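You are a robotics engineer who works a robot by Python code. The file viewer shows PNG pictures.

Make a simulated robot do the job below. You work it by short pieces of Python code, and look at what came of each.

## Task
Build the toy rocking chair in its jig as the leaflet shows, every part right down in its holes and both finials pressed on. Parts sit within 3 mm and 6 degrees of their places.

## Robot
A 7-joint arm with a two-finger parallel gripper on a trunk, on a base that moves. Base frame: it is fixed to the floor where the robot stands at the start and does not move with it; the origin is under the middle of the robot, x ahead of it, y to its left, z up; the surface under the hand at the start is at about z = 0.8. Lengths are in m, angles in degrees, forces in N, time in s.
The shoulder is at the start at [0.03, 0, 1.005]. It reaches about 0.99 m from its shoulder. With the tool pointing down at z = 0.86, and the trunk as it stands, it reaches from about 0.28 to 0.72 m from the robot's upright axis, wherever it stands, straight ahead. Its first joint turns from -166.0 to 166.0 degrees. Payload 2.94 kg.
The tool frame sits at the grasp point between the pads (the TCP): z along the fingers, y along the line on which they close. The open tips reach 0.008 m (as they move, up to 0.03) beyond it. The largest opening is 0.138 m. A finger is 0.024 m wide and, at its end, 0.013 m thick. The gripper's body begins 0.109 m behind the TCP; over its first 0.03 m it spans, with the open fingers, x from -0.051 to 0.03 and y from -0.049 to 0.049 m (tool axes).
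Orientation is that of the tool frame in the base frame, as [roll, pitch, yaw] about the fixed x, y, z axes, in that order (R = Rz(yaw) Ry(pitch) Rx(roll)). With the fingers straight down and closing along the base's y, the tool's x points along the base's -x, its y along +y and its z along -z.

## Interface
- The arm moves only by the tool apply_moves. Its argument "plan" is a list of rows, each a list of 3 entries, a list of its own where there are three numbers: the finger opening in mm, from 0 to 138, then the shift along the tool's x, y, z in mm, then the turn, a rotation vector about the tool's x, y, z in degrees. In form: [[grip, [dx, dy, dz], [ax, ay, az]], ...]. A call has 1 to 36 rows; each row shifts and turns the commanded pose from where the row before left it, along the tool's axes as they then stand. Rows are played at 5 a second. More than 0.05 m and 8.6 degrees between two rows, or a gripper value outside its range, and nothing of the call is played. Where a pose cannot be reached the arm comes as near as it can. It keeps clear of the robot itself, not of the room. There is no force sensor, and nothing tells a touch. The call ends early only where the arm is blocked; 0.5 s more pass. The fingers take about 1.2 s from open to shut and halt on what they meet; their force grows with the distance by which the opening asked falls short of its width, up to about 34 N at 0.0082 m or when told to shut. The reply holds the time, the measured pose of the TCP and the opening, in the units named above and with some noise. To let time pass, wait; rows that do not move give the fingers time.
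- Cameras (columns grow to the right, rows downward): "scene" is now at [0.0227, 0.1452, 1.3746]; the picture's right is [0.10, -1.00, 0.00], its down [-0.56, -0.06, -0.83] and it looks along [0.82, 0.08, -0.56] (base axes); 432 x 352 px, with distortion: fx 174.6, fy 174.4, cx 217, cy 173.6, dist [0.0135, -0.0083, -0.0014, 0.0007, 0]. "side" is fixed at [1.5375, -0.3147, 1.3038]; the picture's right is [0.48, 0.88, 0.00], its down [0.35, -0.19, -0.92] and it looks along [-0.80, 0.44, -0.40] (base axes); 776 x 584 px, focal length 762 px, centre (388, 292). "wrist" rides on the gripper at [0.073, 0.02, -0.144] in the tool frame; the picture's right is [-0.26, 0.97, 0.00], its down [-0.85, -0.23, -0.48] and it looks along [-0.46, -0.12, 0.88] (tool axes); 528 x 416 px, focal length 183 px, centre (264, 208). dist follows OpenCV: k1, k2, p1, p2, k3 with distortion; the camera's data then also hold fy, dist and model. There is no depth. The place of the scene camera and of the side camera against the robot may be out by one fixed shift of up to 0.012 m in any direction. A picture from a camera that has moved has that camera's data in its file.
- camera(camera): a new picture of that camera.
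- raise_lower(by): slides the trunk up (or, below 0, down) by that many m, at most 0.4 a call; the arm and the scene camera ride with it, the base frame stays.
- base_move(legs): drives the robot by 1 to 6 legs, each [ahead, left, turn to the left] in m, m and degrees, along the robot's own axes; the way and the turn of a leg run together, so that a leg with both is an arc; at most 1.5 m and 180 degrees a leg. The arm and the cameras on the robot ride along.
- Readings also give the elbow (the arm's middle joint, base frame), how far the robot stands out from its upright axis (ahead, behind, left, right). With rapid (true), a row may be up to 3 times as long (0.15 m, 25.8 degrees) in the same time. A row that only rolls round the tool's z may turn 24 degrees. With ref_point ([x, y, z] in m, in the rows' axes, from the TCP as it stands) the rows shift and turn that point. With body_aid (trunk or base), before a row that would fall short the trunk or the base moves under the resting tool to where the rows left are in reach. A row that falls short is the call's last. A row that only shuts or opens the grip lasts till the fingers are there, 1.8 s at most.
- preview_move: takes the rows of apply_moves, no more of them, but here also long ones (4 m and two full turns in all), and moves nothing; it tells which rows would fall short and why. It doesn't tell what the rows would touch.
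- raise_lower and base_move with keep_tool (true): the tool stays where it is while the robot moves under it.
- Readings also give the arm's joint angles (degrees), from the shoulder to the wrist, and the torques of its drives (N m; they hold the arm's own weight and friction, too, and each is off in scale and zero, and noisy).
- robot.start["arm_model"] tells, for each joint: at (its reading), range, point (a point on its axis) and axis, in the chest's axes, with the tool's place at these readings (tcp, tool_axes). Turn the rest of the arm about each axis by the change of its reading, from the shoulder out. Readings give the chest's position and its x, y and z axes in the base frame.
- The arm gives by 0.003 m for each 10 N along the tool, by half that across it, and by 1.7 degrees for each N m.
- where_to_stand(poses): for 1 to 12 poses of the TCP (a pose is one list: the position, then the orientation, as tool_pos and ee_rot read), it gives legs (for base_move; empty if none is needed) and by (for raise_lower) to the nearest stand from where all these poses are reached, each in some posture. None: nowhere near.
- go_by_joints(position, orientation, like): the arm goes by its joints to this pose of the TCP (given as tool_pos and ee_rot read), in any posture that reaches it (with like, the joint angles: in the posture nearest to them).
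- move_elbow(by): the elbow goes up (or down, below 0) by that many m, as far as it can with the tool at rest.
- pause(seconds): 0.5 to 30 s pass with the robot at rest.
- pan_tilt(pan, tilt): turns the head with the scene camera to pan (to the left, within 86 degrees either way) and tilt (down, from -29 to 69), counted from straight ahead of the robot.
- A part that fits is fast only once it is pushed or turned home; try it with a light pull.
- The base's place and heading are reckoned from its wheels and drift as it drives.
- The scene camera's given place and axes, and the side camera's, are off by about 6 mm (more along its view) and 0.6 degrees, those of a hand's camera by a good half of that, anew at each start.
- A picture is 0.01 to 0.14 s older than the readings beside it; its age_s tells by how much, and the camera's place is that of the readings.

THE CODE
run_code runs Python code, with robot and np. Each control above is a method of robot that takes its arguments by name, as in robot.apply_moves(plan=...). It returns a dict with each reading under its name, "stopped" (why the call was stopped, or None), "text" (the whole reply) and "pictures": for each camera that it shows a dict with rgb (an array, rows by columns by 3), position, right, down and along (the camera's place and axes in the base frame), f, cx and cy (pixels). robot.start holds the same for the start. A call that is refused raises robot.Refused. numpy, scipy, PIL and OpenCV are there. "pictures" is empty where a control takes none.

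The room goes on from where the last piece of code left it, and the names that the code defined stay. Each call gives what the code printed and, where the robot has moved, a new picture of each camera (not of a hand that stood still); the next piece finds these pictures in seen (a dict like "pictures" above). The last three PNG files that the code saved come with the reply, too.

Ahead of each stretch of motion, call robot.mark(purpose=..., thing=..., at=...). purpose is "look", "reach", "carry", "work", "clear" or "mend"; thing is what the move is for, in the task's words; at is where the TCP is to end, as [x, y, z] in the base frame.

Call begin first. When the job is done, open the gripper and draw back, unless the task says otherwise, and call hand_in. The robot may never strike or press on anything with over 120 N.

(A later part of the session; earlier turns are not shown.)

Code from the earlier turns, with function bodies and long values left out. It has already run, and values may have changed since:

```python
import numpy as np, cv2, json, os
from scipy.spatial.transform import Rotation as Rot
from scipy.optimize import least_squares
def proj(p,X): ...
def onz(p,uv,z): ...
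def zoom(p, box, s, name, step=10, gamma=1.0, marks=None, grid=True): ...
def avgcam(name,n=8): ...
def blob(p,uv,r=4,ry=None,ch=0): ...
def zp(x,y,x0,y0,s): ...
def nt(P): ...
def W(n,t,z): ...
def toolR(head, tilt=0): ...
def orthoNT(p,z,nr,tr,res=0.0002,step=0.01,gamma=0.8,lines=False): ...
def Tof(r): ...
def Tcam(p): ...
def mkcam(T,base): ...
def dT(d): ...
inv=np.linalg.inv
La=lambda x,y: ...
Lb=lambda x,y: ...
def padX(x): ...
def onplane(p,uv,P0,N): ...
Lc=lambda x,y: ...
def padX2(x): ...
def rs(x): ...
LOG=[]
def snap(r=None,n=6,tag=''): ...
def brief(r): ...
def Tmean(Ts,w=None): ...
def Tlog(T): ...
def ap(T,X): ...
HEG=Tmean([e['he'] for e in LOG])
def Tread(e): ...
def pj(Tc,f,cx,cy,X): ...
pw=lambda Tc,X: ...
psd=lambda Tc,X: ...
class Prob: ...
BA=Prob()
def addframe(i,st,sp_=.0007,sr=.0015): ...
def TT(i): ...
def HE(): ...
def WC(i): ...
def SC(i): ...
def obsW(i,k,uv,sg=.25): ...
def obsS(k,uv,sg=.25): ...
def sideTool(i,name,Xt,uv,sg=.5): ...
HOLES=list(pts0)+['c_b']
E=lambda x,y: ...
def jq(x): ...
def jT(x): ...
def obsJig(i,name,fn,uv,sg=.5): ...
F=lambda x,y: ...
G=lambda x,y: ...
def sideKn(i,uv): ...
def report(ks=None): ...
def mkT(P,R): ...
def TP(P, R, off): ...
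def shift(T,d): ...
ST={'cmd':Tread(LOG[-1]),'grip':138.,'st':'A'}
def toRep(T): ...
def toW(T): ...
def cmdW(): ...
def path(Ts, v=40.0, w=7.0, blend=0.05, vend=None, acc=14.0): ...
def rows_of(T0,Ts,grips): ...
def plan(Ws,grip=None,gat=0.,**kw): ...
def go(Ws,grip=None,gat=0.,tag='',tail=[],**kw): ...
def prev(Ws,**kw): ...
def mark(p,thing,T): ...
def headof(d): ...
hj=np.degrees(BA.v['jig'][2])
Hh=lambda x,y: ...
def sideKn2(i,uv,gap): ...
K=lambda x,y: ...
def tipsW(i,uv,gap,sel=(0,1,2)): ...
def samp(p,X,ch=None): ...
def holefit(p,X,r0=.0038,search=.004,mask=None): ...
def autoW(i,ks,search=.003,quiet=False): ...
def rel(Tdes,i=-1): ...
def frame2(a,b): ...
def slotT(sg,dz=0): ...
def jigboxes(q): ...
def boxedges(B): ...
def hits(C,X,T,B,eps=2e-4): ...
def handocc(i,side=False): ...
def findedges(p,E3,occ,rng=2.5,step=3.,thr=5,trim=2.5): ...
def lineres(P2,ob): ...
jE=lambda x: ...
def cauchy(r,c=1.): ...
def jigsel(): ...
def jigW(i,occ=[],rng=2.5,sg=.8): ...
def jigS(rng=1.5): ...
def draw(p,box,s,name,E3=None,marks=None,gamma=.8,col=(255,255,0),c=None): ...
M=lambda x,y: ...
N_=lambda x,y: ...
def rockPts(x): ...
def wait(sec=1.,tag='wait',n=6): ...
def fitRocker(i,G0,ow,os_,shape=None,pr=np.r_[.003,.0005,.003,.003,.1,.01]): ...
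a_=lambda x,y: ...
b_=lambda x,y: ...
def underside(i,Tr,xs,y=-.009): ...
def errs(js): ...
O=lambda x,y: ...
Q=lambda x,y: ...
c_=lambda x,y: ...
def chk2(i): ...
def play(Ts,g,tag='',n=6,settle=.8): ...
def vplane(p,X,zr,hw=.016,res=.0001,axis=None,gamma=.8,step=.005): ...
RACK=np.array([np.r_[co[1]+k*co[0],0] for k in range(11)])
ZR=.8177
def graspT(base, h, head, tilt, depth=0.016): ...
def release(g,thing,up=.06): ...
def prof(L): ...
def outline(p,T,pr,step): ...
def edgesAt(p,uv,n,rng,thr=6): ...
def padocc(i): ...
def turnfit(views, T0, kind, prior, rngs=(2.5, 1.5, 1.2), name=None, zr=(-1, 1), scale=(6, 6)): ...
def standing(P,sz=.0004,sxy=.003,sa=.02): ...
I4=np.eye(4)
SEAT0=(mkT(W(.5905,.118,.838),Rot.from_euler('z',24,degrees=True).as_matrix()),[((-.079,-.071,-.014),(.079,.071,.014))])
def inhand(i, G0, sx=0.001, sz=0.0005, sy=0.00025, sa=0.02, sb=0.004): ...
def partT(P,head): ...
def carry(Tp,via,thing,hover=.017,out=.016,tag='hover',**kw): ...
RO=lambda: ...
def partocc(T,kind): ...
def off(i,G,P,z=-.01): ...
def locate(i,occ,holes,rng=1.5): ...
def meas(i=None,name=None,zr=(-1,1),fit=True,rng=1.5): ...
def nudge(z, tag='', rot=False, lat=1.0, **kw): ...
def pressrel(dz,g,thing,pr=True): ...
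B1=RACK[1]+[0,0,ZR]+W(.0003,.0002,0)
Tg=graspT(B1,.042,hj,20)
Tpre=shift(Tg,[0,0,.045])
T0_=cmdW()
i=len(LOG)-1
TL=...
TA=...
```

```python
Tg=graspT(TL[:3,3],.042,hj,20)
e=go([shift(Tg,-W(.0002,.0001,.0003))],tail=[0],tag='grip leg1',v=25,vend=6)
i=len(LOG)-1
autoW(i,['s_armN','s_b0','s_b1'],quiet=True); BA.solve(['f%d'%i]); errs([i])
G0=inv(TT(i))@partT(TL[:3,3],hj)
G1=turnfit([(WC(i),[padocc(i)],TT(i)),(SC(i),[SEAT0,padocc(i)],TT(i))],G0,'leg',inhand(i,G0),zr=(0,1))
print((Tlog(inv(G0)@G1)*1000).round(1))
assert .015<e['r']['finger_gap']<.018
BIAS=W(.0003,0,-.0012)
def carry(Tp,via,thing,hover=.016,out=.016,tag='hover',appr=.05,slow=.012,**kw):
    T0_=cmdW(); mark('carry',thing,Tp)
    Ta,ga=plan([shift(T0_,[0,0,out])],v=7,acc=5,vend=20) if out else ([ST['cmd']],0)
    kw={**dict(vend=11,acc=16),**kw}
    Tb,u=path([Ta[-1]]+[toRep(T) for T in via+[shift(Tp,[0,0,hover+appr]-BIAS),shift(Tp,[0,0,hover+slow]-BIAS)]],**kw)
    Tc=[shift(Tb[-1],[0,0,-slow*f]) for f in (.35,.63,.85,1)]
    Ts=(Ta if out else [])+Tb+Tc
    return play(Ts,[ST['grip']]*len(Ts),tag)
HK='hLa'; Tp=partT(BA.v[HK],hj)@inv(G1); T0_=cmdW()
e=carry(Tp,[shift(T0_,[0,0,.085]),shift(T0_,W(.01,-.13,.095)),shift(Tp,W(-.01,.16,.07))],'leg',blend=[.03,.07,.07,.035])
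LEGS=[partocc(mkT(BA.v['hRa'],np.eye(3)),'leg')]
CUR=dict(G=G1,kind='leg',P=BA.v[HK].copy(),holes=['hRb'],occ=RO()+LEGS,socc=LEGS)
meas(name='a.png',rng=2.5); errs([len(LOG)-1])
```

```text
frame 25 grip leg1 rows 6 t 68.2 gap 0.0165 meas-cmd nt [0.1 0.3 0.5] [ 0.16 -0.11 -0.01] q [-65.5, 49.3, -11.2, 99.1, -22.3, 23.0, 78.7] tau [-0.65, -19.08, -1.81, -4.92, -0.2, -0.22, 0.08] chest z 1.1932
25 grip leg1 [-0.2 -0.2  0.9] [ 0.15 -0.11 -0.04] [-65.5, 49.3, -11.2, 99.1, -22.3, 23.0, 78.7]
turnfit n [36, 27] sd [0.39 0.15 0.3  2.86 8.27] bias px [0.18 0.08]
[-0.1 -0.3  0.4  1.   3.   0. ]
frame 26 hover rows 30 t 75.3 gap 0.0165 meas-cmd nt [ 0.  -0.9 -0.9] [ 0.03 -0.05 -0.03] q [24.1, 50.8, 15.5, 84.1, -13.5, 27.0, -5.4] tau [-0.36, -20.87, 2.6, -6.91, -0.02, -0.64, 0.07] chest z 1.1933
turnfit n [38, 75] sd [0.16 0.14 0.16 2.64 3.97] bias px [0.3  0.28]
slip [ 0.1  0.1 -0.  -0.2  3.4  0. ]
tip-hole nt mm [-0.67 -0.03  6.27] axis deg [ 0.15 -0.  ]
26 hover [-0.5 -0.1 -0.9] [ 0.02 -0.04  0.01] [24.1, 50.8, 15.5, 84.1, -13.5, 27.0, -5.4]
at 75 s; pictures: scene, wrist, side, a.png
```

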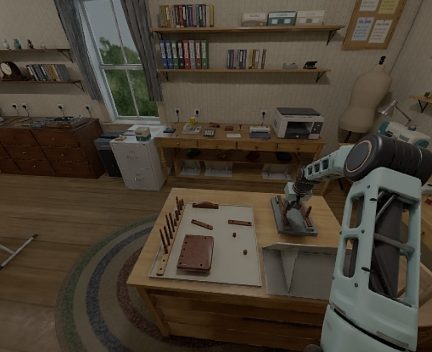

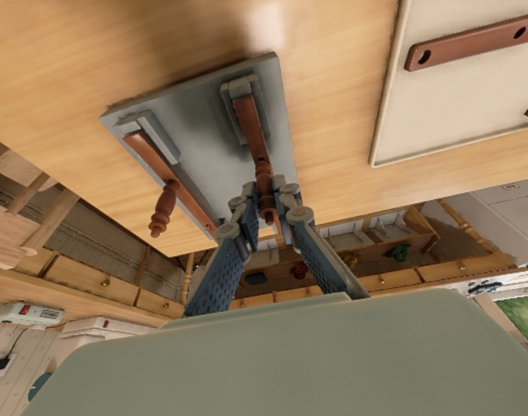

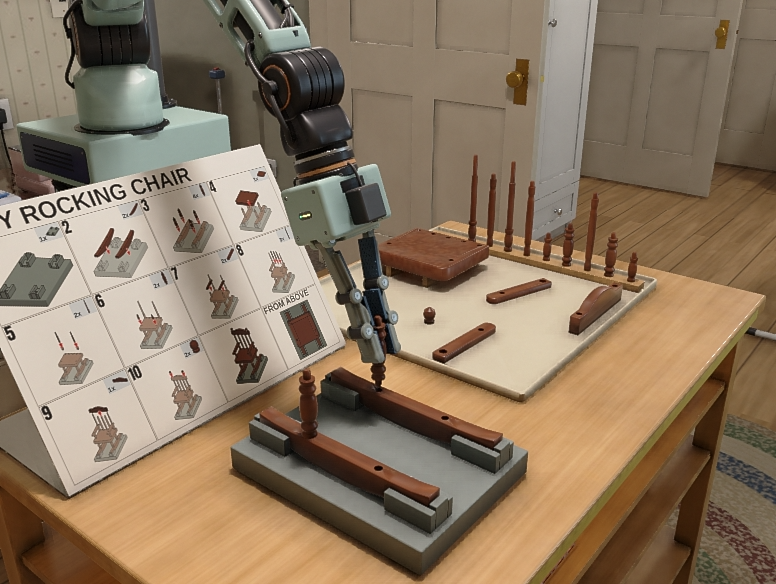

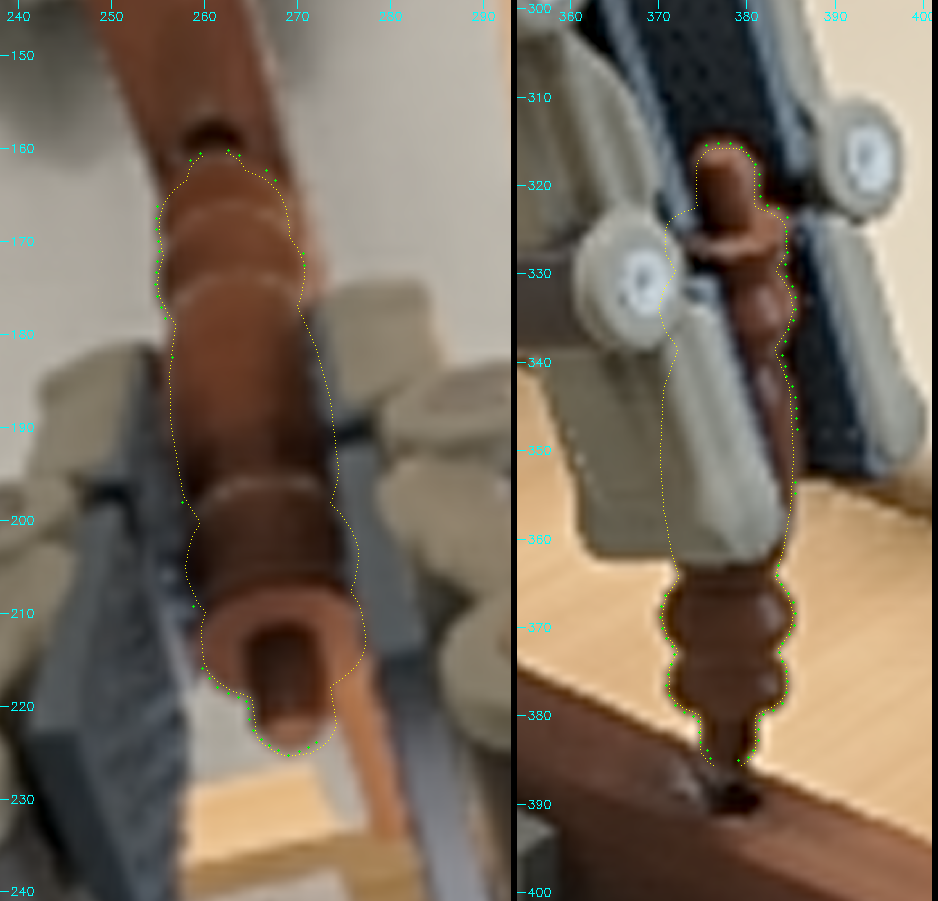

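```python
def centre(z=.0015,tol=.00045,maxit=3,lat=.85):
    for it in range(maxit):
        e=nudge(z,'mouth',lat=lat); meas()
        if np.linalg.norm(CUR['d'][:2])<tol: return True
    return False
if centre():
    e=nudge(-.012,'insert',v=3,acc=1.5,lat=.5); meas(name='a.png',zr=(0,1))
```

```text
frame 27 mouth rows 3 t 77.1 gap 0.0165 meas-cmd nt [-0.7 -0.4 -1.1] [ 0.06 -0.07 -0.03] q [24.0, 51.4, 15.3, 84.0, -13.6, 26.5, -5.4] tau [-0.43, -21.03, 2.68, -6.42, -0.04, -0.7, 0.08] chest z 1.1933
turnfit n [39, 71] sd [0.2  0.2  0.19 2.8  4.03] bias px [0.24 0.37]
slip [ 0.1 -0.1 -0.1  0.2 -3.3 -0. ]
tip-hole nt mm [-0.46 -0.15  0.69] axis deg [-0.06 -0.04]
frame 28 mouth rows 1 t 78.3 gap 0.0165 meas-cmd nt [ 0.2 -0.5 -1.7] [-0.01 -0.11  0.04] q [23.9, 51.4, 15.3, 83.8, -13.6, 26.7, -5.4] tau [-0.24, -21.15, 2.61, -6.64, 0.04, -0.67, 0.1] chest z 1.1933
turnfit n [41, 73] sd [0.17 0.16 0.18 2.71 3.92] bias px [0.29 0.35]
slip [0.  0.1 0.1 0.4 0.8 0. ]
tip-hole nt mm [ 0.53 -0.    1.46] axis deg [-0.04  0.02]
frame 29 mouth rows 1 t 79.4 gap 0.0165 meas-cmd nt [ 0.7 -0.5 -1.7] [-0.01 -0.11  0.04] q [23.9, 51.4, 15.3, 83.8, -13.6, 26.7, -5.4] tau [-0.24, -21.01, 2.62, -6.56, 0.03, -0.58, 0.07] chest z 1.1933
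turnfit n [41, 73] sd [0.17 0.16 0.17 2.69 3.9 ] bias px [0.3  0.34]
slip [-0.   0.  -0.1  0.1  0.4  0. ]
tip-hole nt mm [0.51 0.02 1.43] axis deg [-0.02  0.01]
at 79 s; pictures: scene, wrist, side
```

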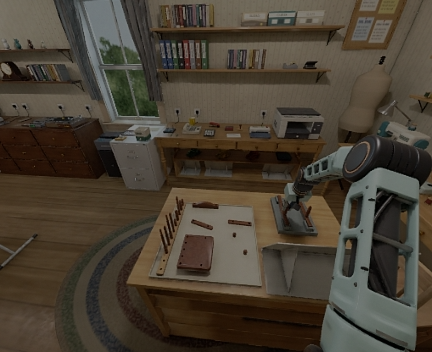

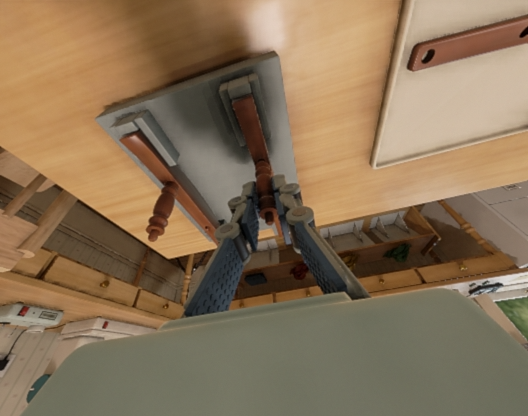

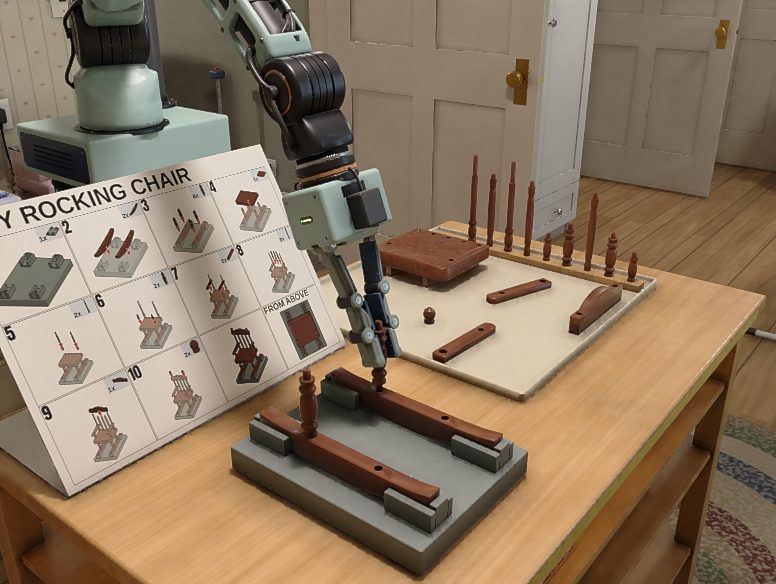

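```python
e=nudge(-.012,'insert',v=3,acc=1.5,lat=0); meas(name='a.png',zr=(0,1))
```

```text
frame 30 insert rows 7 t 81.7 gap 0.0165 meas-cmd nt [-0.3  0.2  1.5] [ 0.07 -0.23  0.02] q [23.6, 52.5, 14.9, 83.8, -13.8, 25.6, -5.2] tau [-0.92, -19.12, 2.12, -5.59, -0.05, -0.46, 0.05] chest z 1.1933
turnfit n [29, 52] sd [0.23 0.18 0.21 2.95 4.57] bias px [0.3  0.28]
slip [ 0.2 -0.  -0.3  0.   1.2 -0. ]
tip-hole nt mm [ 0.32  0.79 -9.47] axis deg [-0.09 -0.07]
at 82 s; pictures: scene, wrist, side, a.png
```

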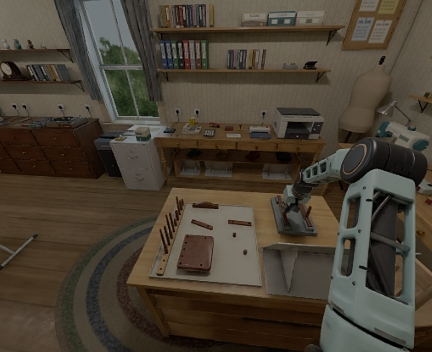

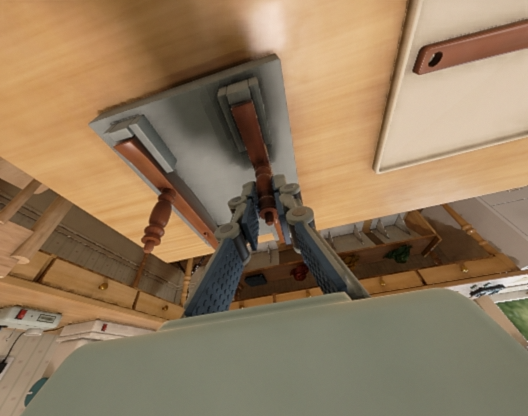

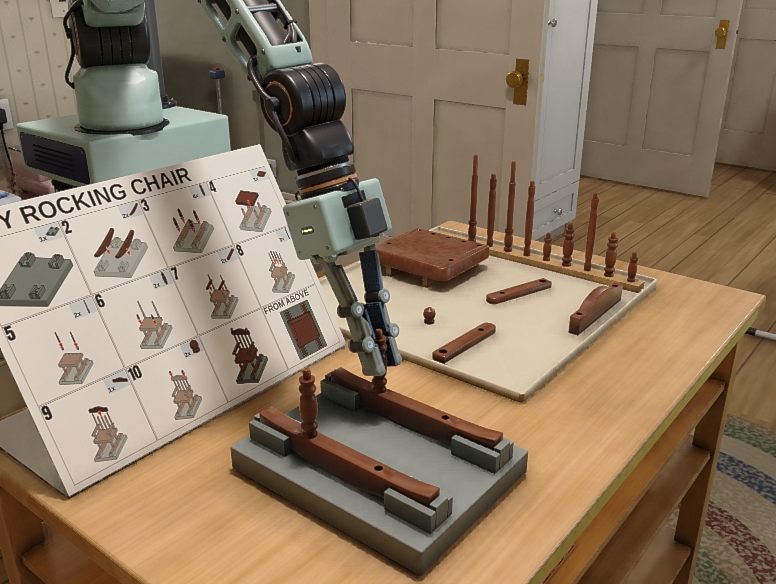

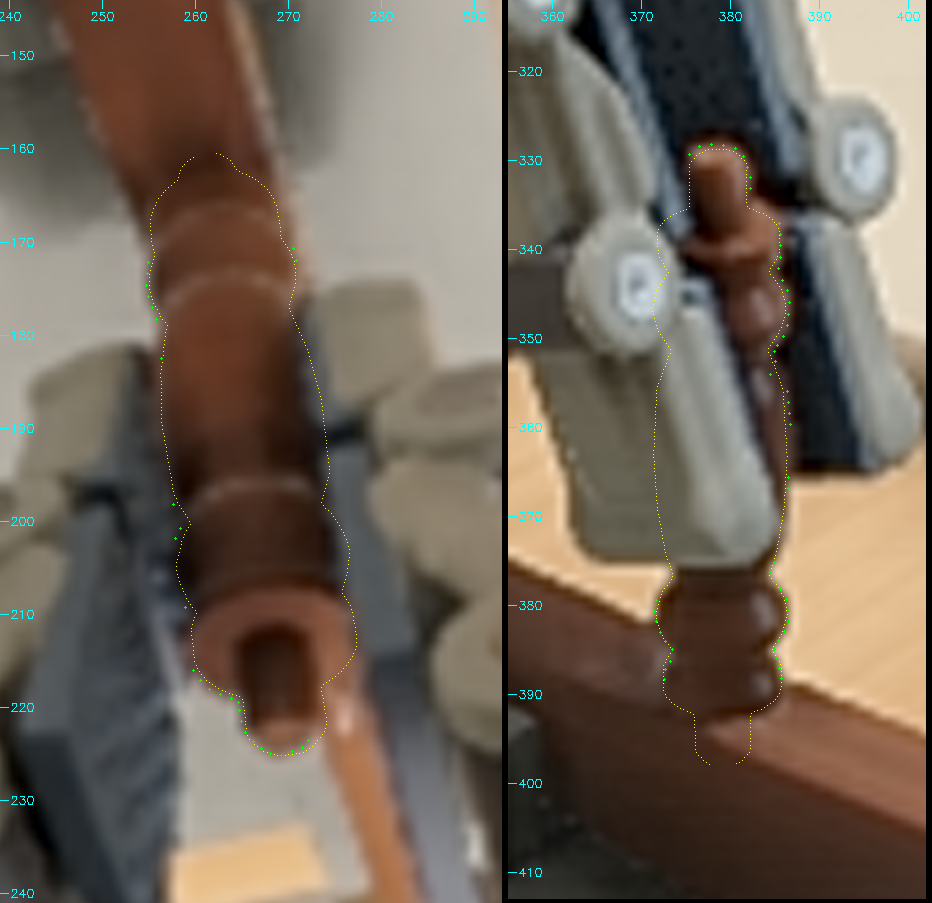

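```python
T=ST['cmd']; Ts=[shift(T,W(0,-.0005,.002))]; ST['cmd']=shift(T,W(0,0,0))
def pressrel(dz,g,thing,lat=(0,0,0),ease=.002):
    T=shift(ST['cmd'],lat)
    mark('work',thing,shift(cmdW(),[0,0,-dz]))
    Ts=[shift(T,[0,0,-dz/2]),shift(T,[0,0,-dz]),shift(T,[0,0,-dz])]
    r=robot.apply_moves(plan=rows_of(ST['cmd'],Ts,[ST['grip']]*3)); print('press tau',r['joint torques'],'z err',round((r['tool_pos'][2]-Ts[-1][2,3])*1000,1)); ST['cmd']=Ts[-1]
    mark('clear',thing,shift(cmdW(),[0,0,.06]))
    Tn=shift(T,[0,0,ease]); rows=rows_of(ST['cmd'],[Tn,Tn],[ST['grip'],g]); robot.apply_moves(plan=rows); ST['cmd']=Tn; ST['grip']=g
pressrel(.003,34,'leg',lat=W(0,-.0005,0))
T0_=cmdW(); Tw=mkT(W(.66,-.30,1.16),toolR(hj,15)); mark('clear','leg',Tw)
e=go([shift(T0_,[0,0,.10]),mkT(W(.76,-.30,1.12),toolR(hj,17)),Tw],tag='walk pose',blend=.06)
i=len(LOG)-1
print(e['r']['stands out'],e['r']['elbow'])
sc=avgcam('scene',4)
for nm,uv in dict(far1=(760,322),far2=(625,584),far3=(700,448),cFL=(766,298),cNL=(448,221)).items(): print(nm,nt(onz(SC(i),uv,.8017)).round(3))
for nm,uv in dict(wheel=(36,238),wheel2=(0,266),cab=(128,189),cab2=(163,189),bin=(100,177)).items(): print(nm,nt(onz(sc,uv,0)).round(2))
zoom(e['s'],(600,260,776,584),4,'a.png',step=20)
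zoom(sc,(0,80,432,352),3,'b.png',step=20,gamma=.6)
```

```text
press tau [-0.85, -16.56, 1.59, -3.71, -0.13, -0.46, 0.12] z err 4.9
frame 31 walk pose rows 11 t 86.8 gap 0.0344 meas-cmd nt [ 1.   0.1 -2.3] [ 0.26  0.01 -0.29] q [38.4, 12.4, 24.0, 103.7, -1.1, 50.4, -14.9] tau [-0.54, -12.02, 1.16, -7.38, 0.06, -0.46, 0.08] chest z 1.1941
[0.536, 0.283, 0.283, 0.283] [0.3342, -0.1047, 1.5385]
far1 [1.091 0.27  0.802]
far2 [ 1.145 -0.352  0.802]
far3 [ 1.128 -0.108  0.802]
cFL [1.074 0.368 0.802]
cNL [0.458 0.367 0.802]
wheel [1.08 1.93 0.  ]
wheel2 [0.78 1.98 0.  ]
cab [1.93 1.4  0.  ]
cab2 [1.98 0.91 0.  ]
bin [2.16 1.97 0.  ]
at 87 s; pictures: scene, wrist, side, a.png, b.png
```

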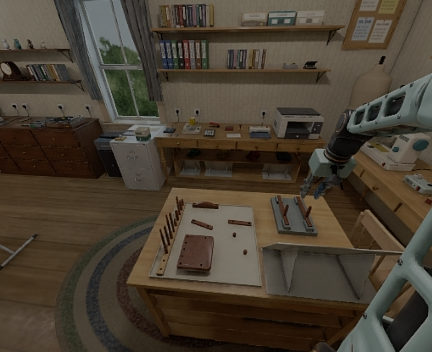

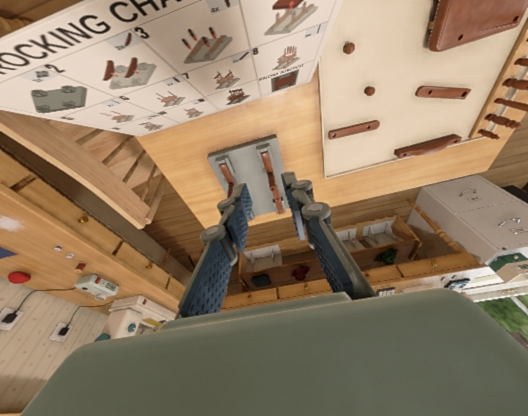

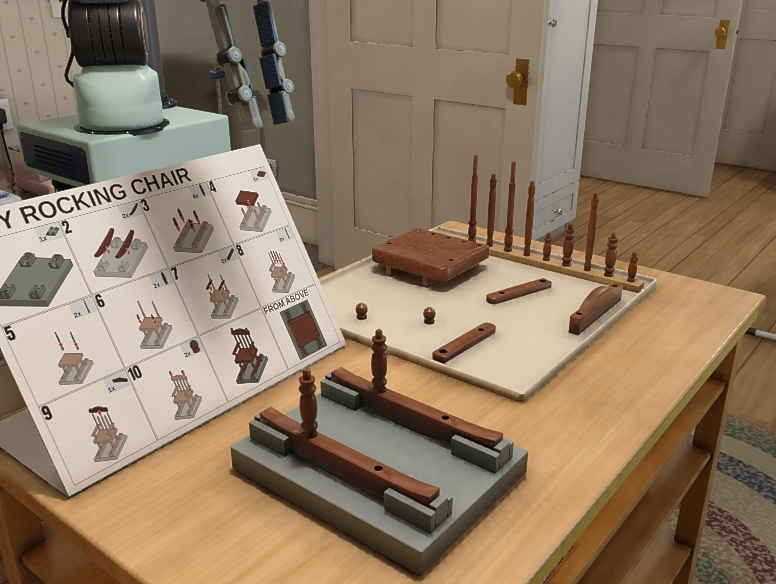

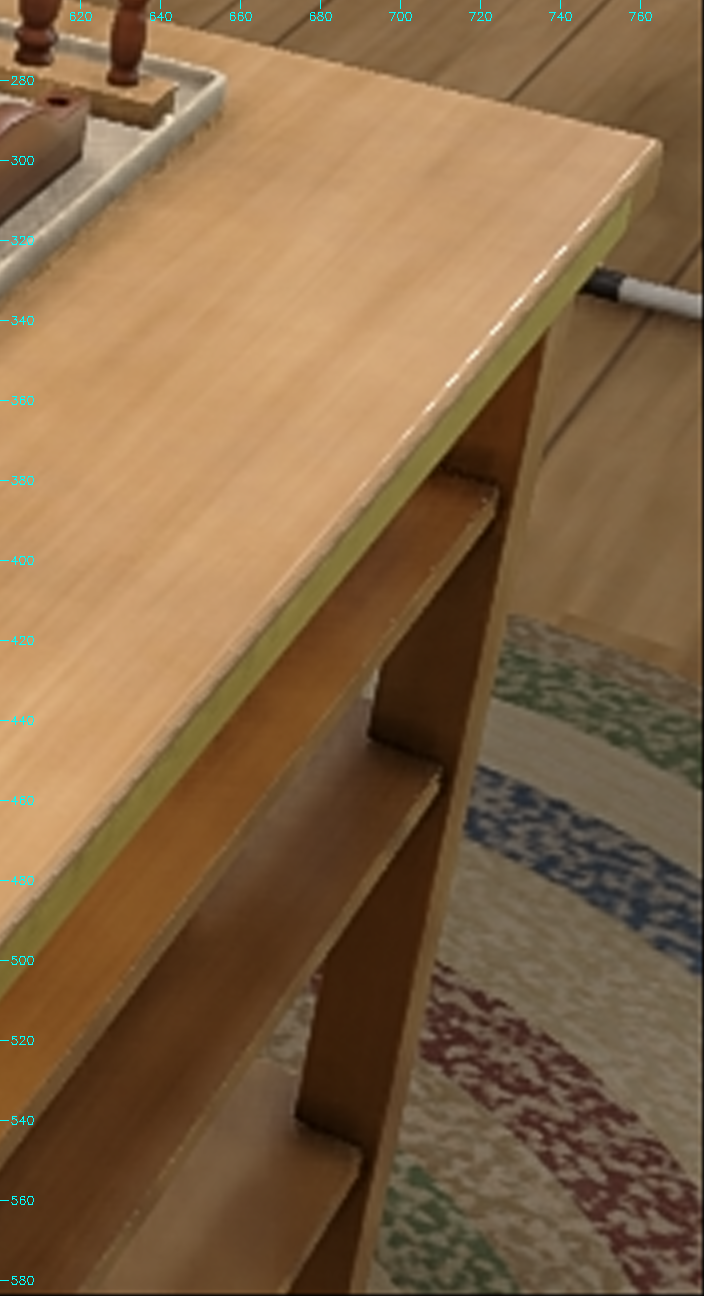

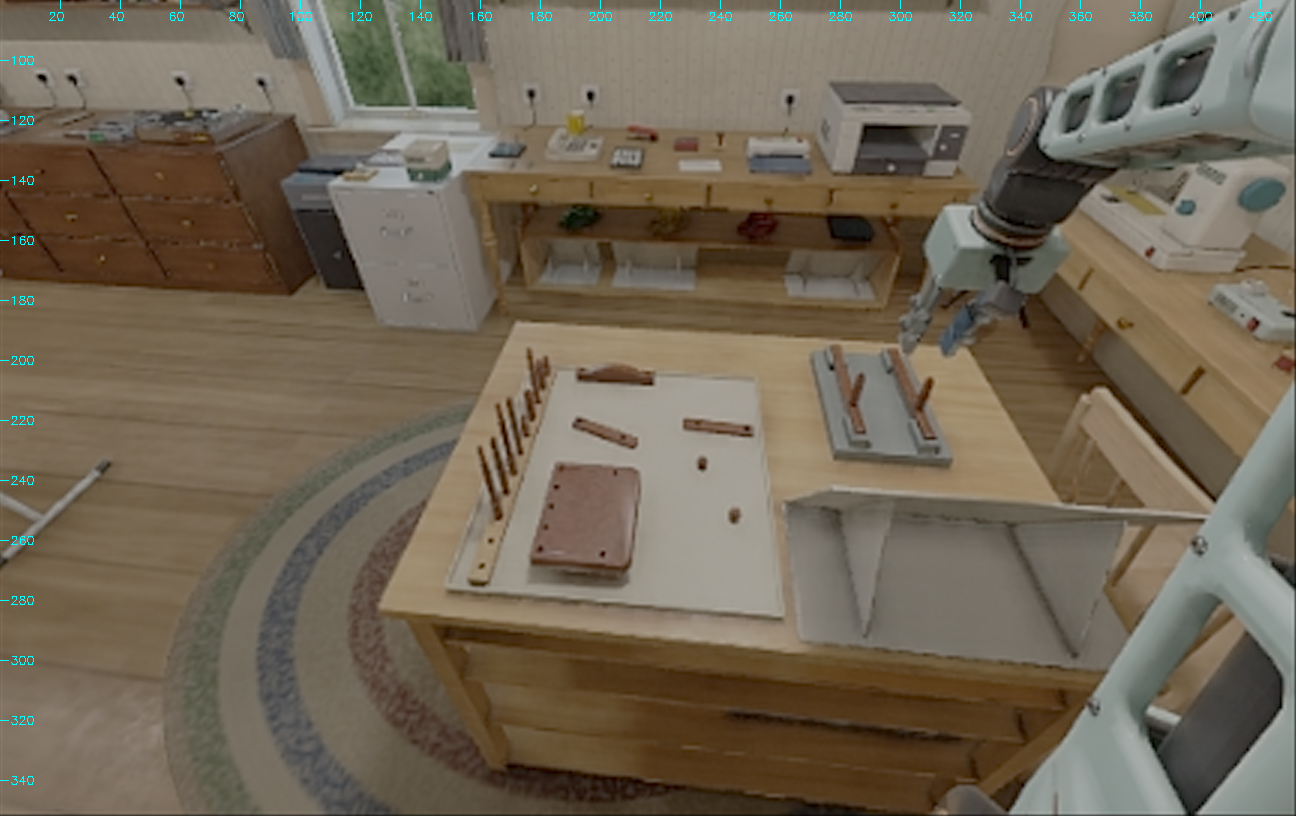

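```python
i=31
autoW(i,['a2s','a1s','a1b','c_a','c_b'],quiet=True); jigW(i,RO()+[partocc(mkT(BA.v[k],np.eye(3)),'leg') for k in ('hRa','hLa')]); BA.solve()
for uv in ((765,296.5),(602.5,495),(700,372)): print(nt(onz(SC(i),uv,.8)).round(3))
for k in ('hRa','hLa'):
    TA=turnfit([(SC(i),[],I4),(WC(i),[padocc(i)],I4)],mkT(BA.v[k],np.eye(3)),'leg',standing(BA.v[k],sz=.002,sxy=.0006),zr=(.0,1)); print(k,(nt(TA[:3,3]-BA.v[k])*1000).round(1),nt(TA[:3,2]).round(4))
robot.mark(purpose='reach',thing='leg',at=[float(v) for v in W(.865,.10,1.16)])
r=robot.base_move(legs=[[-.06,.55,0],[0,.586,-90],[0,.61,0],[0,.605,-90]]); brief(r); print(r['text'])
r=robot.pause(seconds=.6)
e=snap(r,6,'corner'); 
print(nt(np.r_[r['robot x, y, heading'][:2],0]),nt(np.array(r['tool_pos'])))
zoom(e['w'],(0,0,528,330),2.8,'a.png',marks=proj(mkcam(Tread(e)@HE(),e['w']),[BA.v[k] for k in HOLES]))
```

```text
[1.07  0.377 0.8  ]
[ 1.078 -0.25   0.8  ]
[1.071 0.066 0.8  ]
turnfit n [117, 7] sd [ 0.55  0.24  0.51  5.13 11.46] bias px [ 0.34 -0.12]
hRa [ 0.  -0.   0.1] [-0.0126  0.0122  0.9998]
turnfit n [113, 28] sd [0.36 0.21 0.26 4.6  7.78] bias px [0.25 0.02]
hLa [0.2 0.5 0.3] [-0.0084  0.0109  0.9999]
{'stopped': None, 'time': 108.2, 'tool_pos': [0.6637, 0.7933, 1.1582], 'ee_rot': [179.6, 15.0, 21.6], 'finger_gap': 0.0344, 'joint angles': [38.4, 12.4, 24.0, 103.8, -1.1, 50.4, -14.9], 'chest position': [1.1913, 0.8637, 1.1932], 'robot x, y, heading': [1.1891, 0.8636, -158.2]}
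time: 108.2
tool_pos: [0.6637, 0.7933, 1.1582]
ee_rot: [179.6, 15.0, 21.6]
finger_gap: 0.0344
joint angles: [38.4, 12.4, 24.0, 103.8, -1.1, 50.4, -14.9]
joint torques: [-0.46, -12.3, 1.21, -7.51, 0.1, -0.5, 0.05]
elbow: [1.0556, 0.868, 1.5397]
trunk travel left (down, up): [-0.414, 0.04]
robot x, y, heading: [1.1891, 0.8636, -158.2]
stands out: [0.536, 0.283, 0.283, 0.283]
chest position: [1.1913, 0.8637, 1.1932]
chest axes: [[-0.9297, -0.3683, 0.0], [0.3683, -0.9297, 0.0003], [-0.0001, 0.0003, 1.0]]
head pan, tilt: [5.6, 34.3]
cut short: leg 2, 4
[1.4312496  0.33369668 0.        ] [0.91968943 0.47274961 1.1582    ]
at 109 s; pictures: scene, wrist, side, a.png
```

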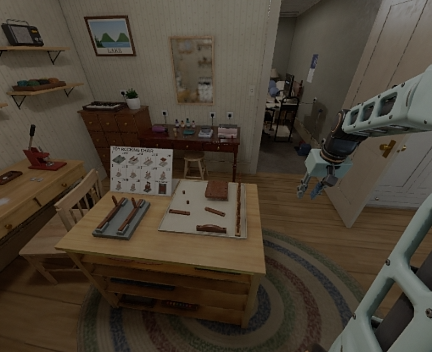

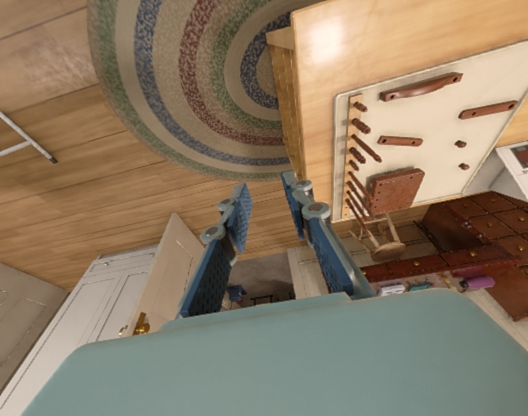

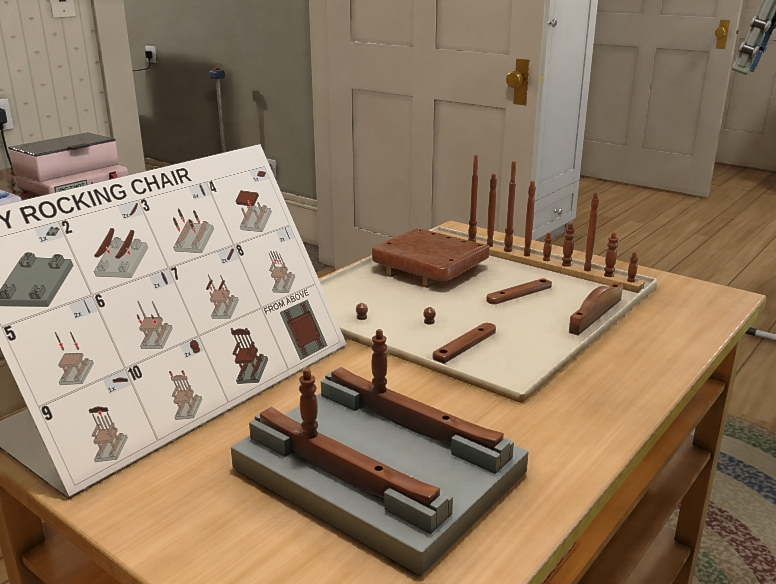

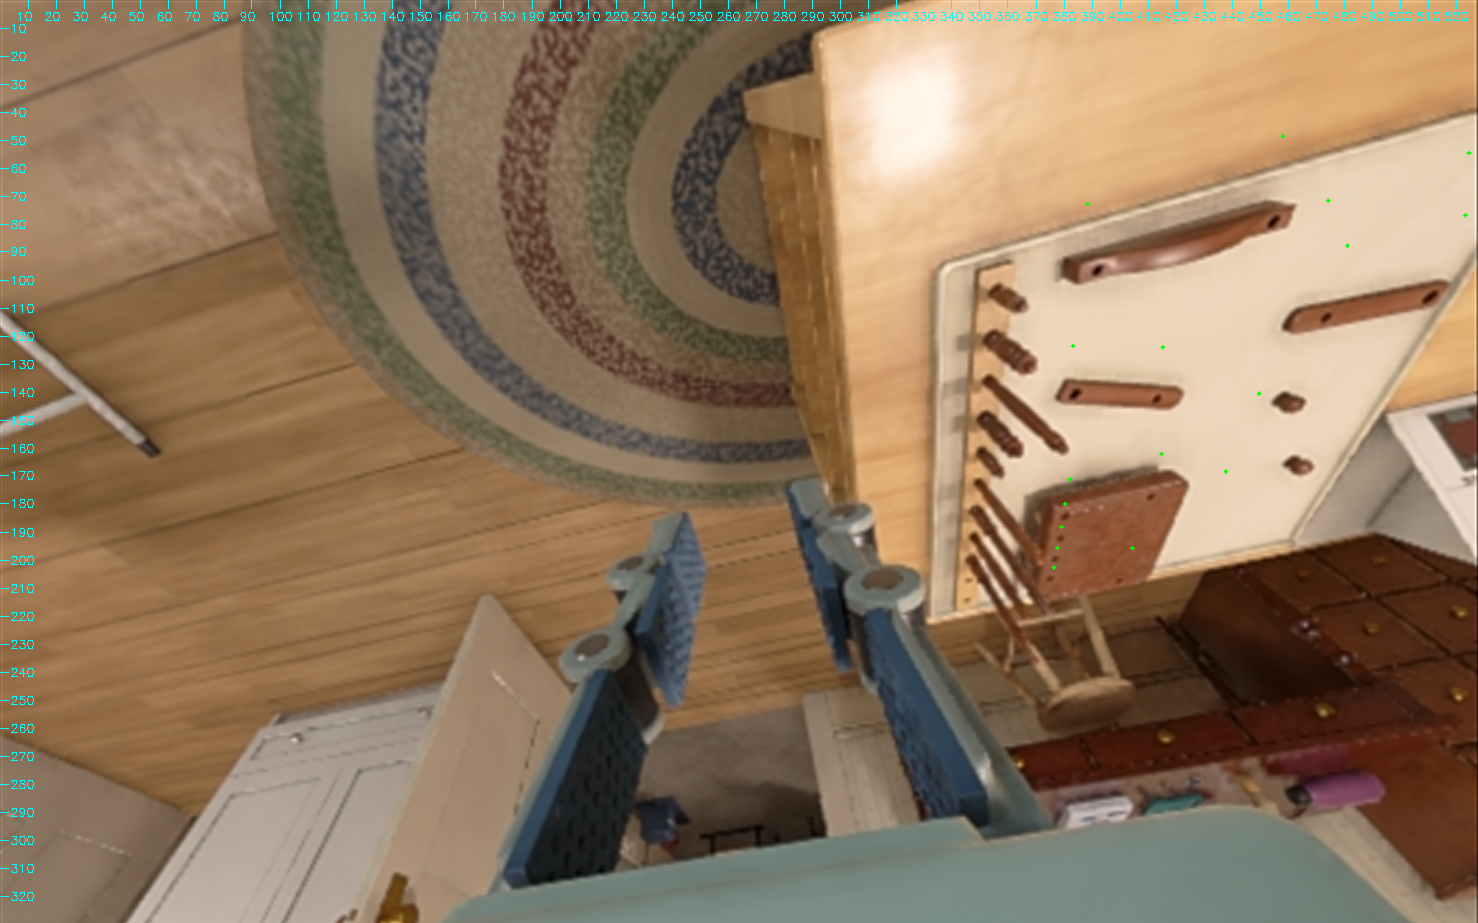

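```python
R8=lambda x,y:zp(x,y,0,0,2.8)
o={'c_b':R8(1098,270),'c_a':R8(1274,221),'a2s':R8(1326,317),'a2b':R8(1430,297),'a1b':R8(1075,393),'a1s':R8(1157,398),'s_armF':R8(1151,497),'s_armN':R8(1118,581),'s_b4':R8(1065,517)}
o={k:blob(e['w'],u,3,3) for k,u in o.items()}
Tr_=Tread(e)
def Tp2(x): return mkT([x[0],x[1],0],Rot.from_euler('z',x[2]).as_matrix())
s=least_squares(lambda x:np.concatenate([pw(Tp2(x)@Tr_@HE(),BA.v[k])-u for k,u in o.items()]),np.zeros(3)); print(s.x,np.degrees(s.x[2]),s.fun.round(1))
DC=Tp2(s.x); rx=r['robot x, y, heading']; Bw=DC@mkT([r['chest position'][0],r['chest position'][1],0],Rot.from_euler('z',headof(r['chest axes'][0]),degrees=True).as_matrix())
print('base now nt',nt(Bw[:3,3]),'heading',headof(Bw[:3,0]))
Bt=mkT(W(1.385,-.025,0),Rot.from_euler('z',203.3,degrees=True).as_matrix()); d=inv(Bw)@Bt; th=np.arctan2(d[1,0],d[0,0])
al=Rot.from_euler('z',-th/2).as_matrix()@d[:3,3]/np.sinc(th/2/np.pi); print(al,np.degrees(th))
```

```text
[0.06444005 0.0005668  0.04863747] 2.7867218959524065 [ 0.   0.3  0.1  0.3 -0.2  0.3 -0.3  0.   0.3  0.3  0.1  0.1  0.3 -0.
 -1.  -3.4  0.5  0.1]
base now nt [1.47496423 0.37752653 0.        ] heading -155.60231831706696
[0.09689899 0.40092014 0.        ] -1.0976816829330454
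at 109 s; pictures: none, as the robot has not moved
```

```python
robot.mark(purpose='reach',thing='leg',at=[float(v) for v in (inv(DC)@np.r_[W(.87,.105,1.16),1])[:3]])
r=robot.base_move(legs=[[.096,.401,-1.1]]); print(r['text'])
r=robot.pause(seconds=.8)
e=snap(r,6,'standB'); iB=len(LOG)-1
BA.v['stB']=Tlog(DC); BA.add('stB',['stB'],lambda x,x0=Tlog(DC):(x-x0)/np.r_[.02,.02,.002,.002,.002,.03])
HEG_=Tmean([q['he'] for q in LOG if 'he' in q]); print((Tlog(inv(HEG)@HEG_)*1000).round(2))
addframe(iB,'B'); ST['st']='B'; ST['cmd']=e['T'].copy(); e['cmd']=ST['cmd'].copy()
zoom(e['w'],(100,0,528,330),3.4,'a.png',marks=proj(WC(iB),[BA.v[k] for k in HOLES+['hRb','hLb']]))
```

```text
time: 112.7
tool_pos: [0.7108, 0.409, 1.1584]
ee_rot: [179.8, 15.0, 20.2]
finger_gap: 0.0344
joint angles: [38.3, 12.4, 24.0, 103.7, -1.1, 50.4, -14.9]
joint torques: [-0.32, -12.25, 1.09, -7.59, -0.02, -0.58, 0.07]
elbow: [1.1032, 0.4735, 1.5407]
trunk travel left (down, up): [-0.414, 0.04]
robot x, y, heading: [1.2403, 0.4615, -160.2]
stands out: [0.536, 0.283, 0.283, 0.283]
chest position: [1.2417, 0.4637, 1.193]
chest axes: [[-0.9393, -0.3431, -0.0001], [0.3431, -0.9393, -0.0005], [0.0001, -0.0005, 1.0]]
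head pan, tilt: [5.6, 34.3]
[-0.14 -0.36  0.16 -1.12  0.51 -1.13]
at 114 s; pictures: scene, wrist, side, a.png
```

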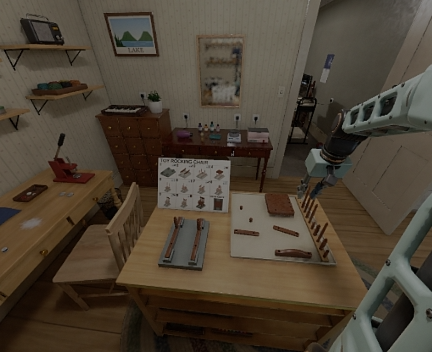

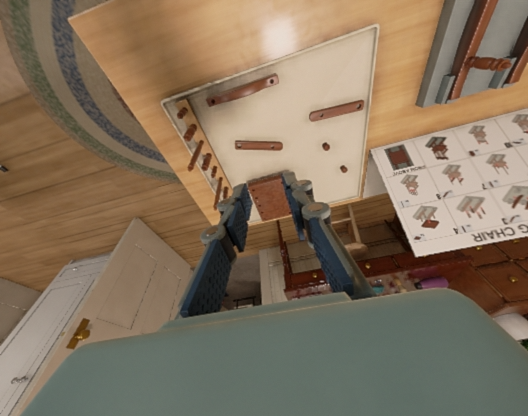

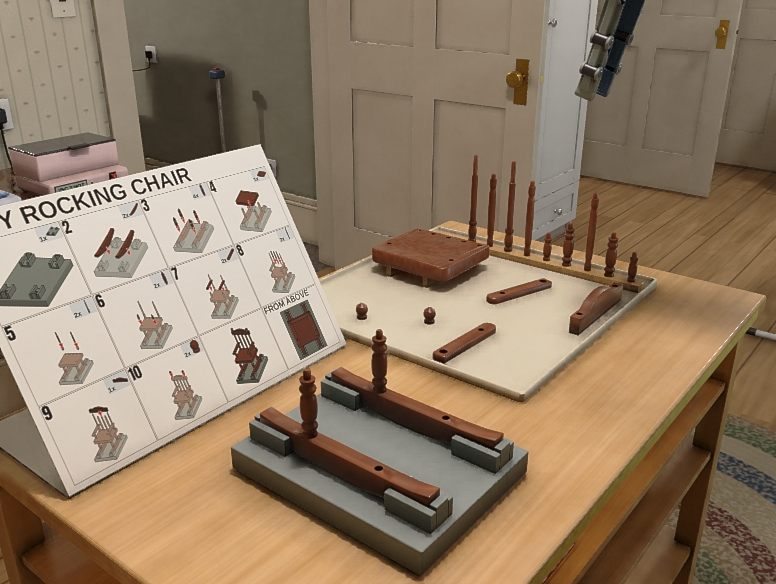

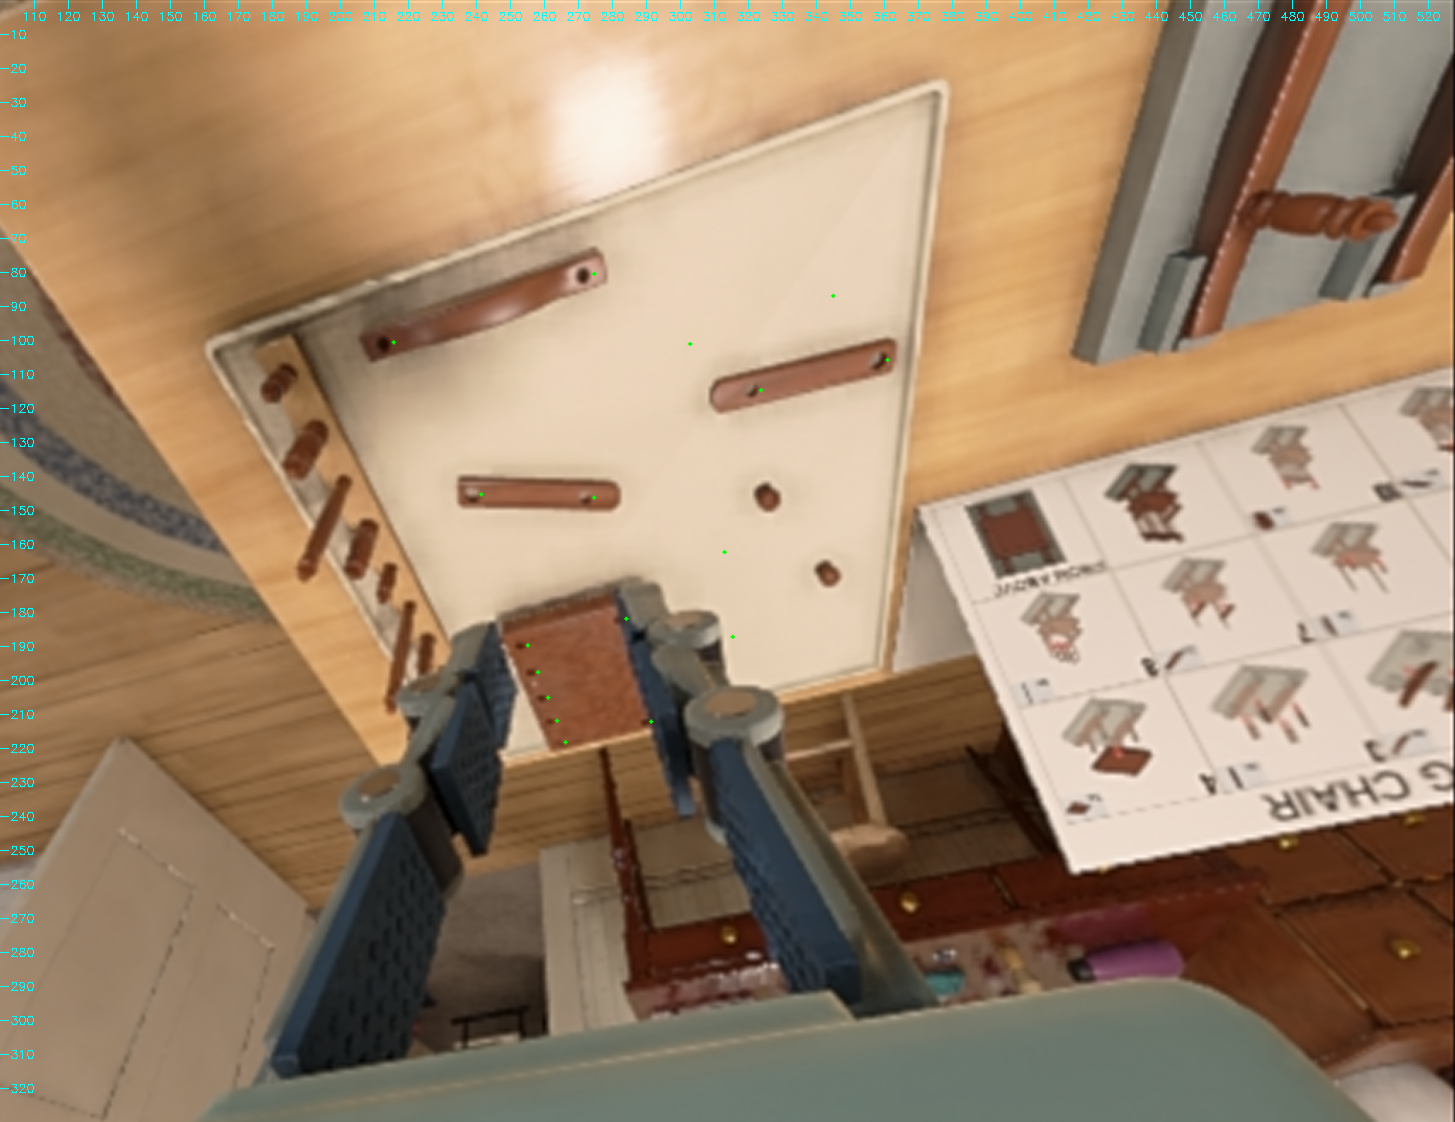

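```python
R34=lambda x,y:zp(x,y,100,0,3.4)
for k,u in dict(c_a=R34(583,275),c_b=R34(383,345),s_b4=R34(521,646),s_b3=R34(531,672),s_b2=R34(541,698),s_b1=R34(551,721)).items(): obsW(iB,k,blob(e['w'],u,3 if k[0]=='c' else 2,3 if k[0]=='c' else 1.6),.3)
for k,u in dict(a2s=R34(753,391),a2b=R34(880,360),a1s=R34(587,497),a1b=R34(473,494)).items(): obsW(iB,k,u,.8)
BA.solve(['stB'])
LEGS=[partocc(mkT(BA.v[k],np.eye(3)),'leg') for k in ('hRa','hLa')]
for it in range(2): ob=jigW(iB,RO()+LEGS,rng=2.5); BA.solve(['stB','f%d'%iB])
print(BA.solve(),BA.worst(4),(BA.v['stB']*1000).round(1))
ST['cmd']=LOG[iB]['T']@inv(LOG[31]['T'])@LOG[31]['cmd']; LOG[iB]['cmd']=ST['cmd'].copy()
print('chest',nt(ap(dT(BA.v['stB']),LOG[iB]['r']['chest position'])))
hB=hj+180
B9=RACK[9]+[0,0,ZR]+W(.0003,0,0); Tg=graspT(B9,.042,hB,15); Tpre=shift(Tg,[0,0,.045])
mark('reach','leg',Tg)
e=go([shift(Tpre,W(.01,-.02,.09)),Tpre],tag='pre leg9',vend=8,blend=.06)
i=len(LOG)-1
autoW(i,['c_b','c_a','a1s','s_armF','s_b4','s_b3'],search=.003); BA.solve(); errs([i])
TL=turnfit([(WC(i),[padocc(i)],I4),(SC(31),[],I4),(WC(iB),[],I4)],mkT(B9,np.eye(3)),'leg',standing(B9),name='a.png',zr=(.0,1))
print((nt(TL[:3,3])*1000).round(1),nt(TL[:3,2]).round(4))
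```

```text
963.6809151274286 [(3.9, 'pad0'), (3.4, ('st', 2, 'tips')), (3.1, 'jigS'), (2.6, ('w', 30, 'hRb'))] [65.9 -4.7  0.1  0.6 -0.2 47.6]
chest [ 1.38457836 -0.02172373  1.1953025 ]
frame 34 pre leg9 rows 12 t 117.2 gap 0.0344 meas-cmd nt [ 2.1 -1.4 -2.3] [-0.24  0.02 -0.25] q [45.6, 44.3, 16.0, 99.0, -5.4, 25.7, -30.6] tau [-0.59, -18.8, 2.64, -5.13, 0.04, -0.46, 0.04] chest z 1.1946
34 c_b [ 1.3 -0.4] d 7.9 rms 0.05 36
34 c_a [1.4 0.1] d 7.9 rms 0.08 36
34 a1s [ 1.7 -0.1] d 7.3 rms 0.09 36
34 s_armF [ 1.2 -0.3] d 7.1 rms 0.08 36
s_b4 none
s_b3 none
34 pre leg9 [ 1.7 -1.2 -2.2] [-0.24  0.   -0.27] [45.6, 44.3, 16.0, 99.0, -5.4, 25.7, -30.6]
turnfit n [69, 77, 31] sd [0.26 0.18 0.25 3.85 5.39] bias px [0.27 0.18 0.01]
[852.2 264.  817.7] [ 0.0026 -0.0081  1.    ]
at 117 s; pictures: scene, wrist, side, a.png
```

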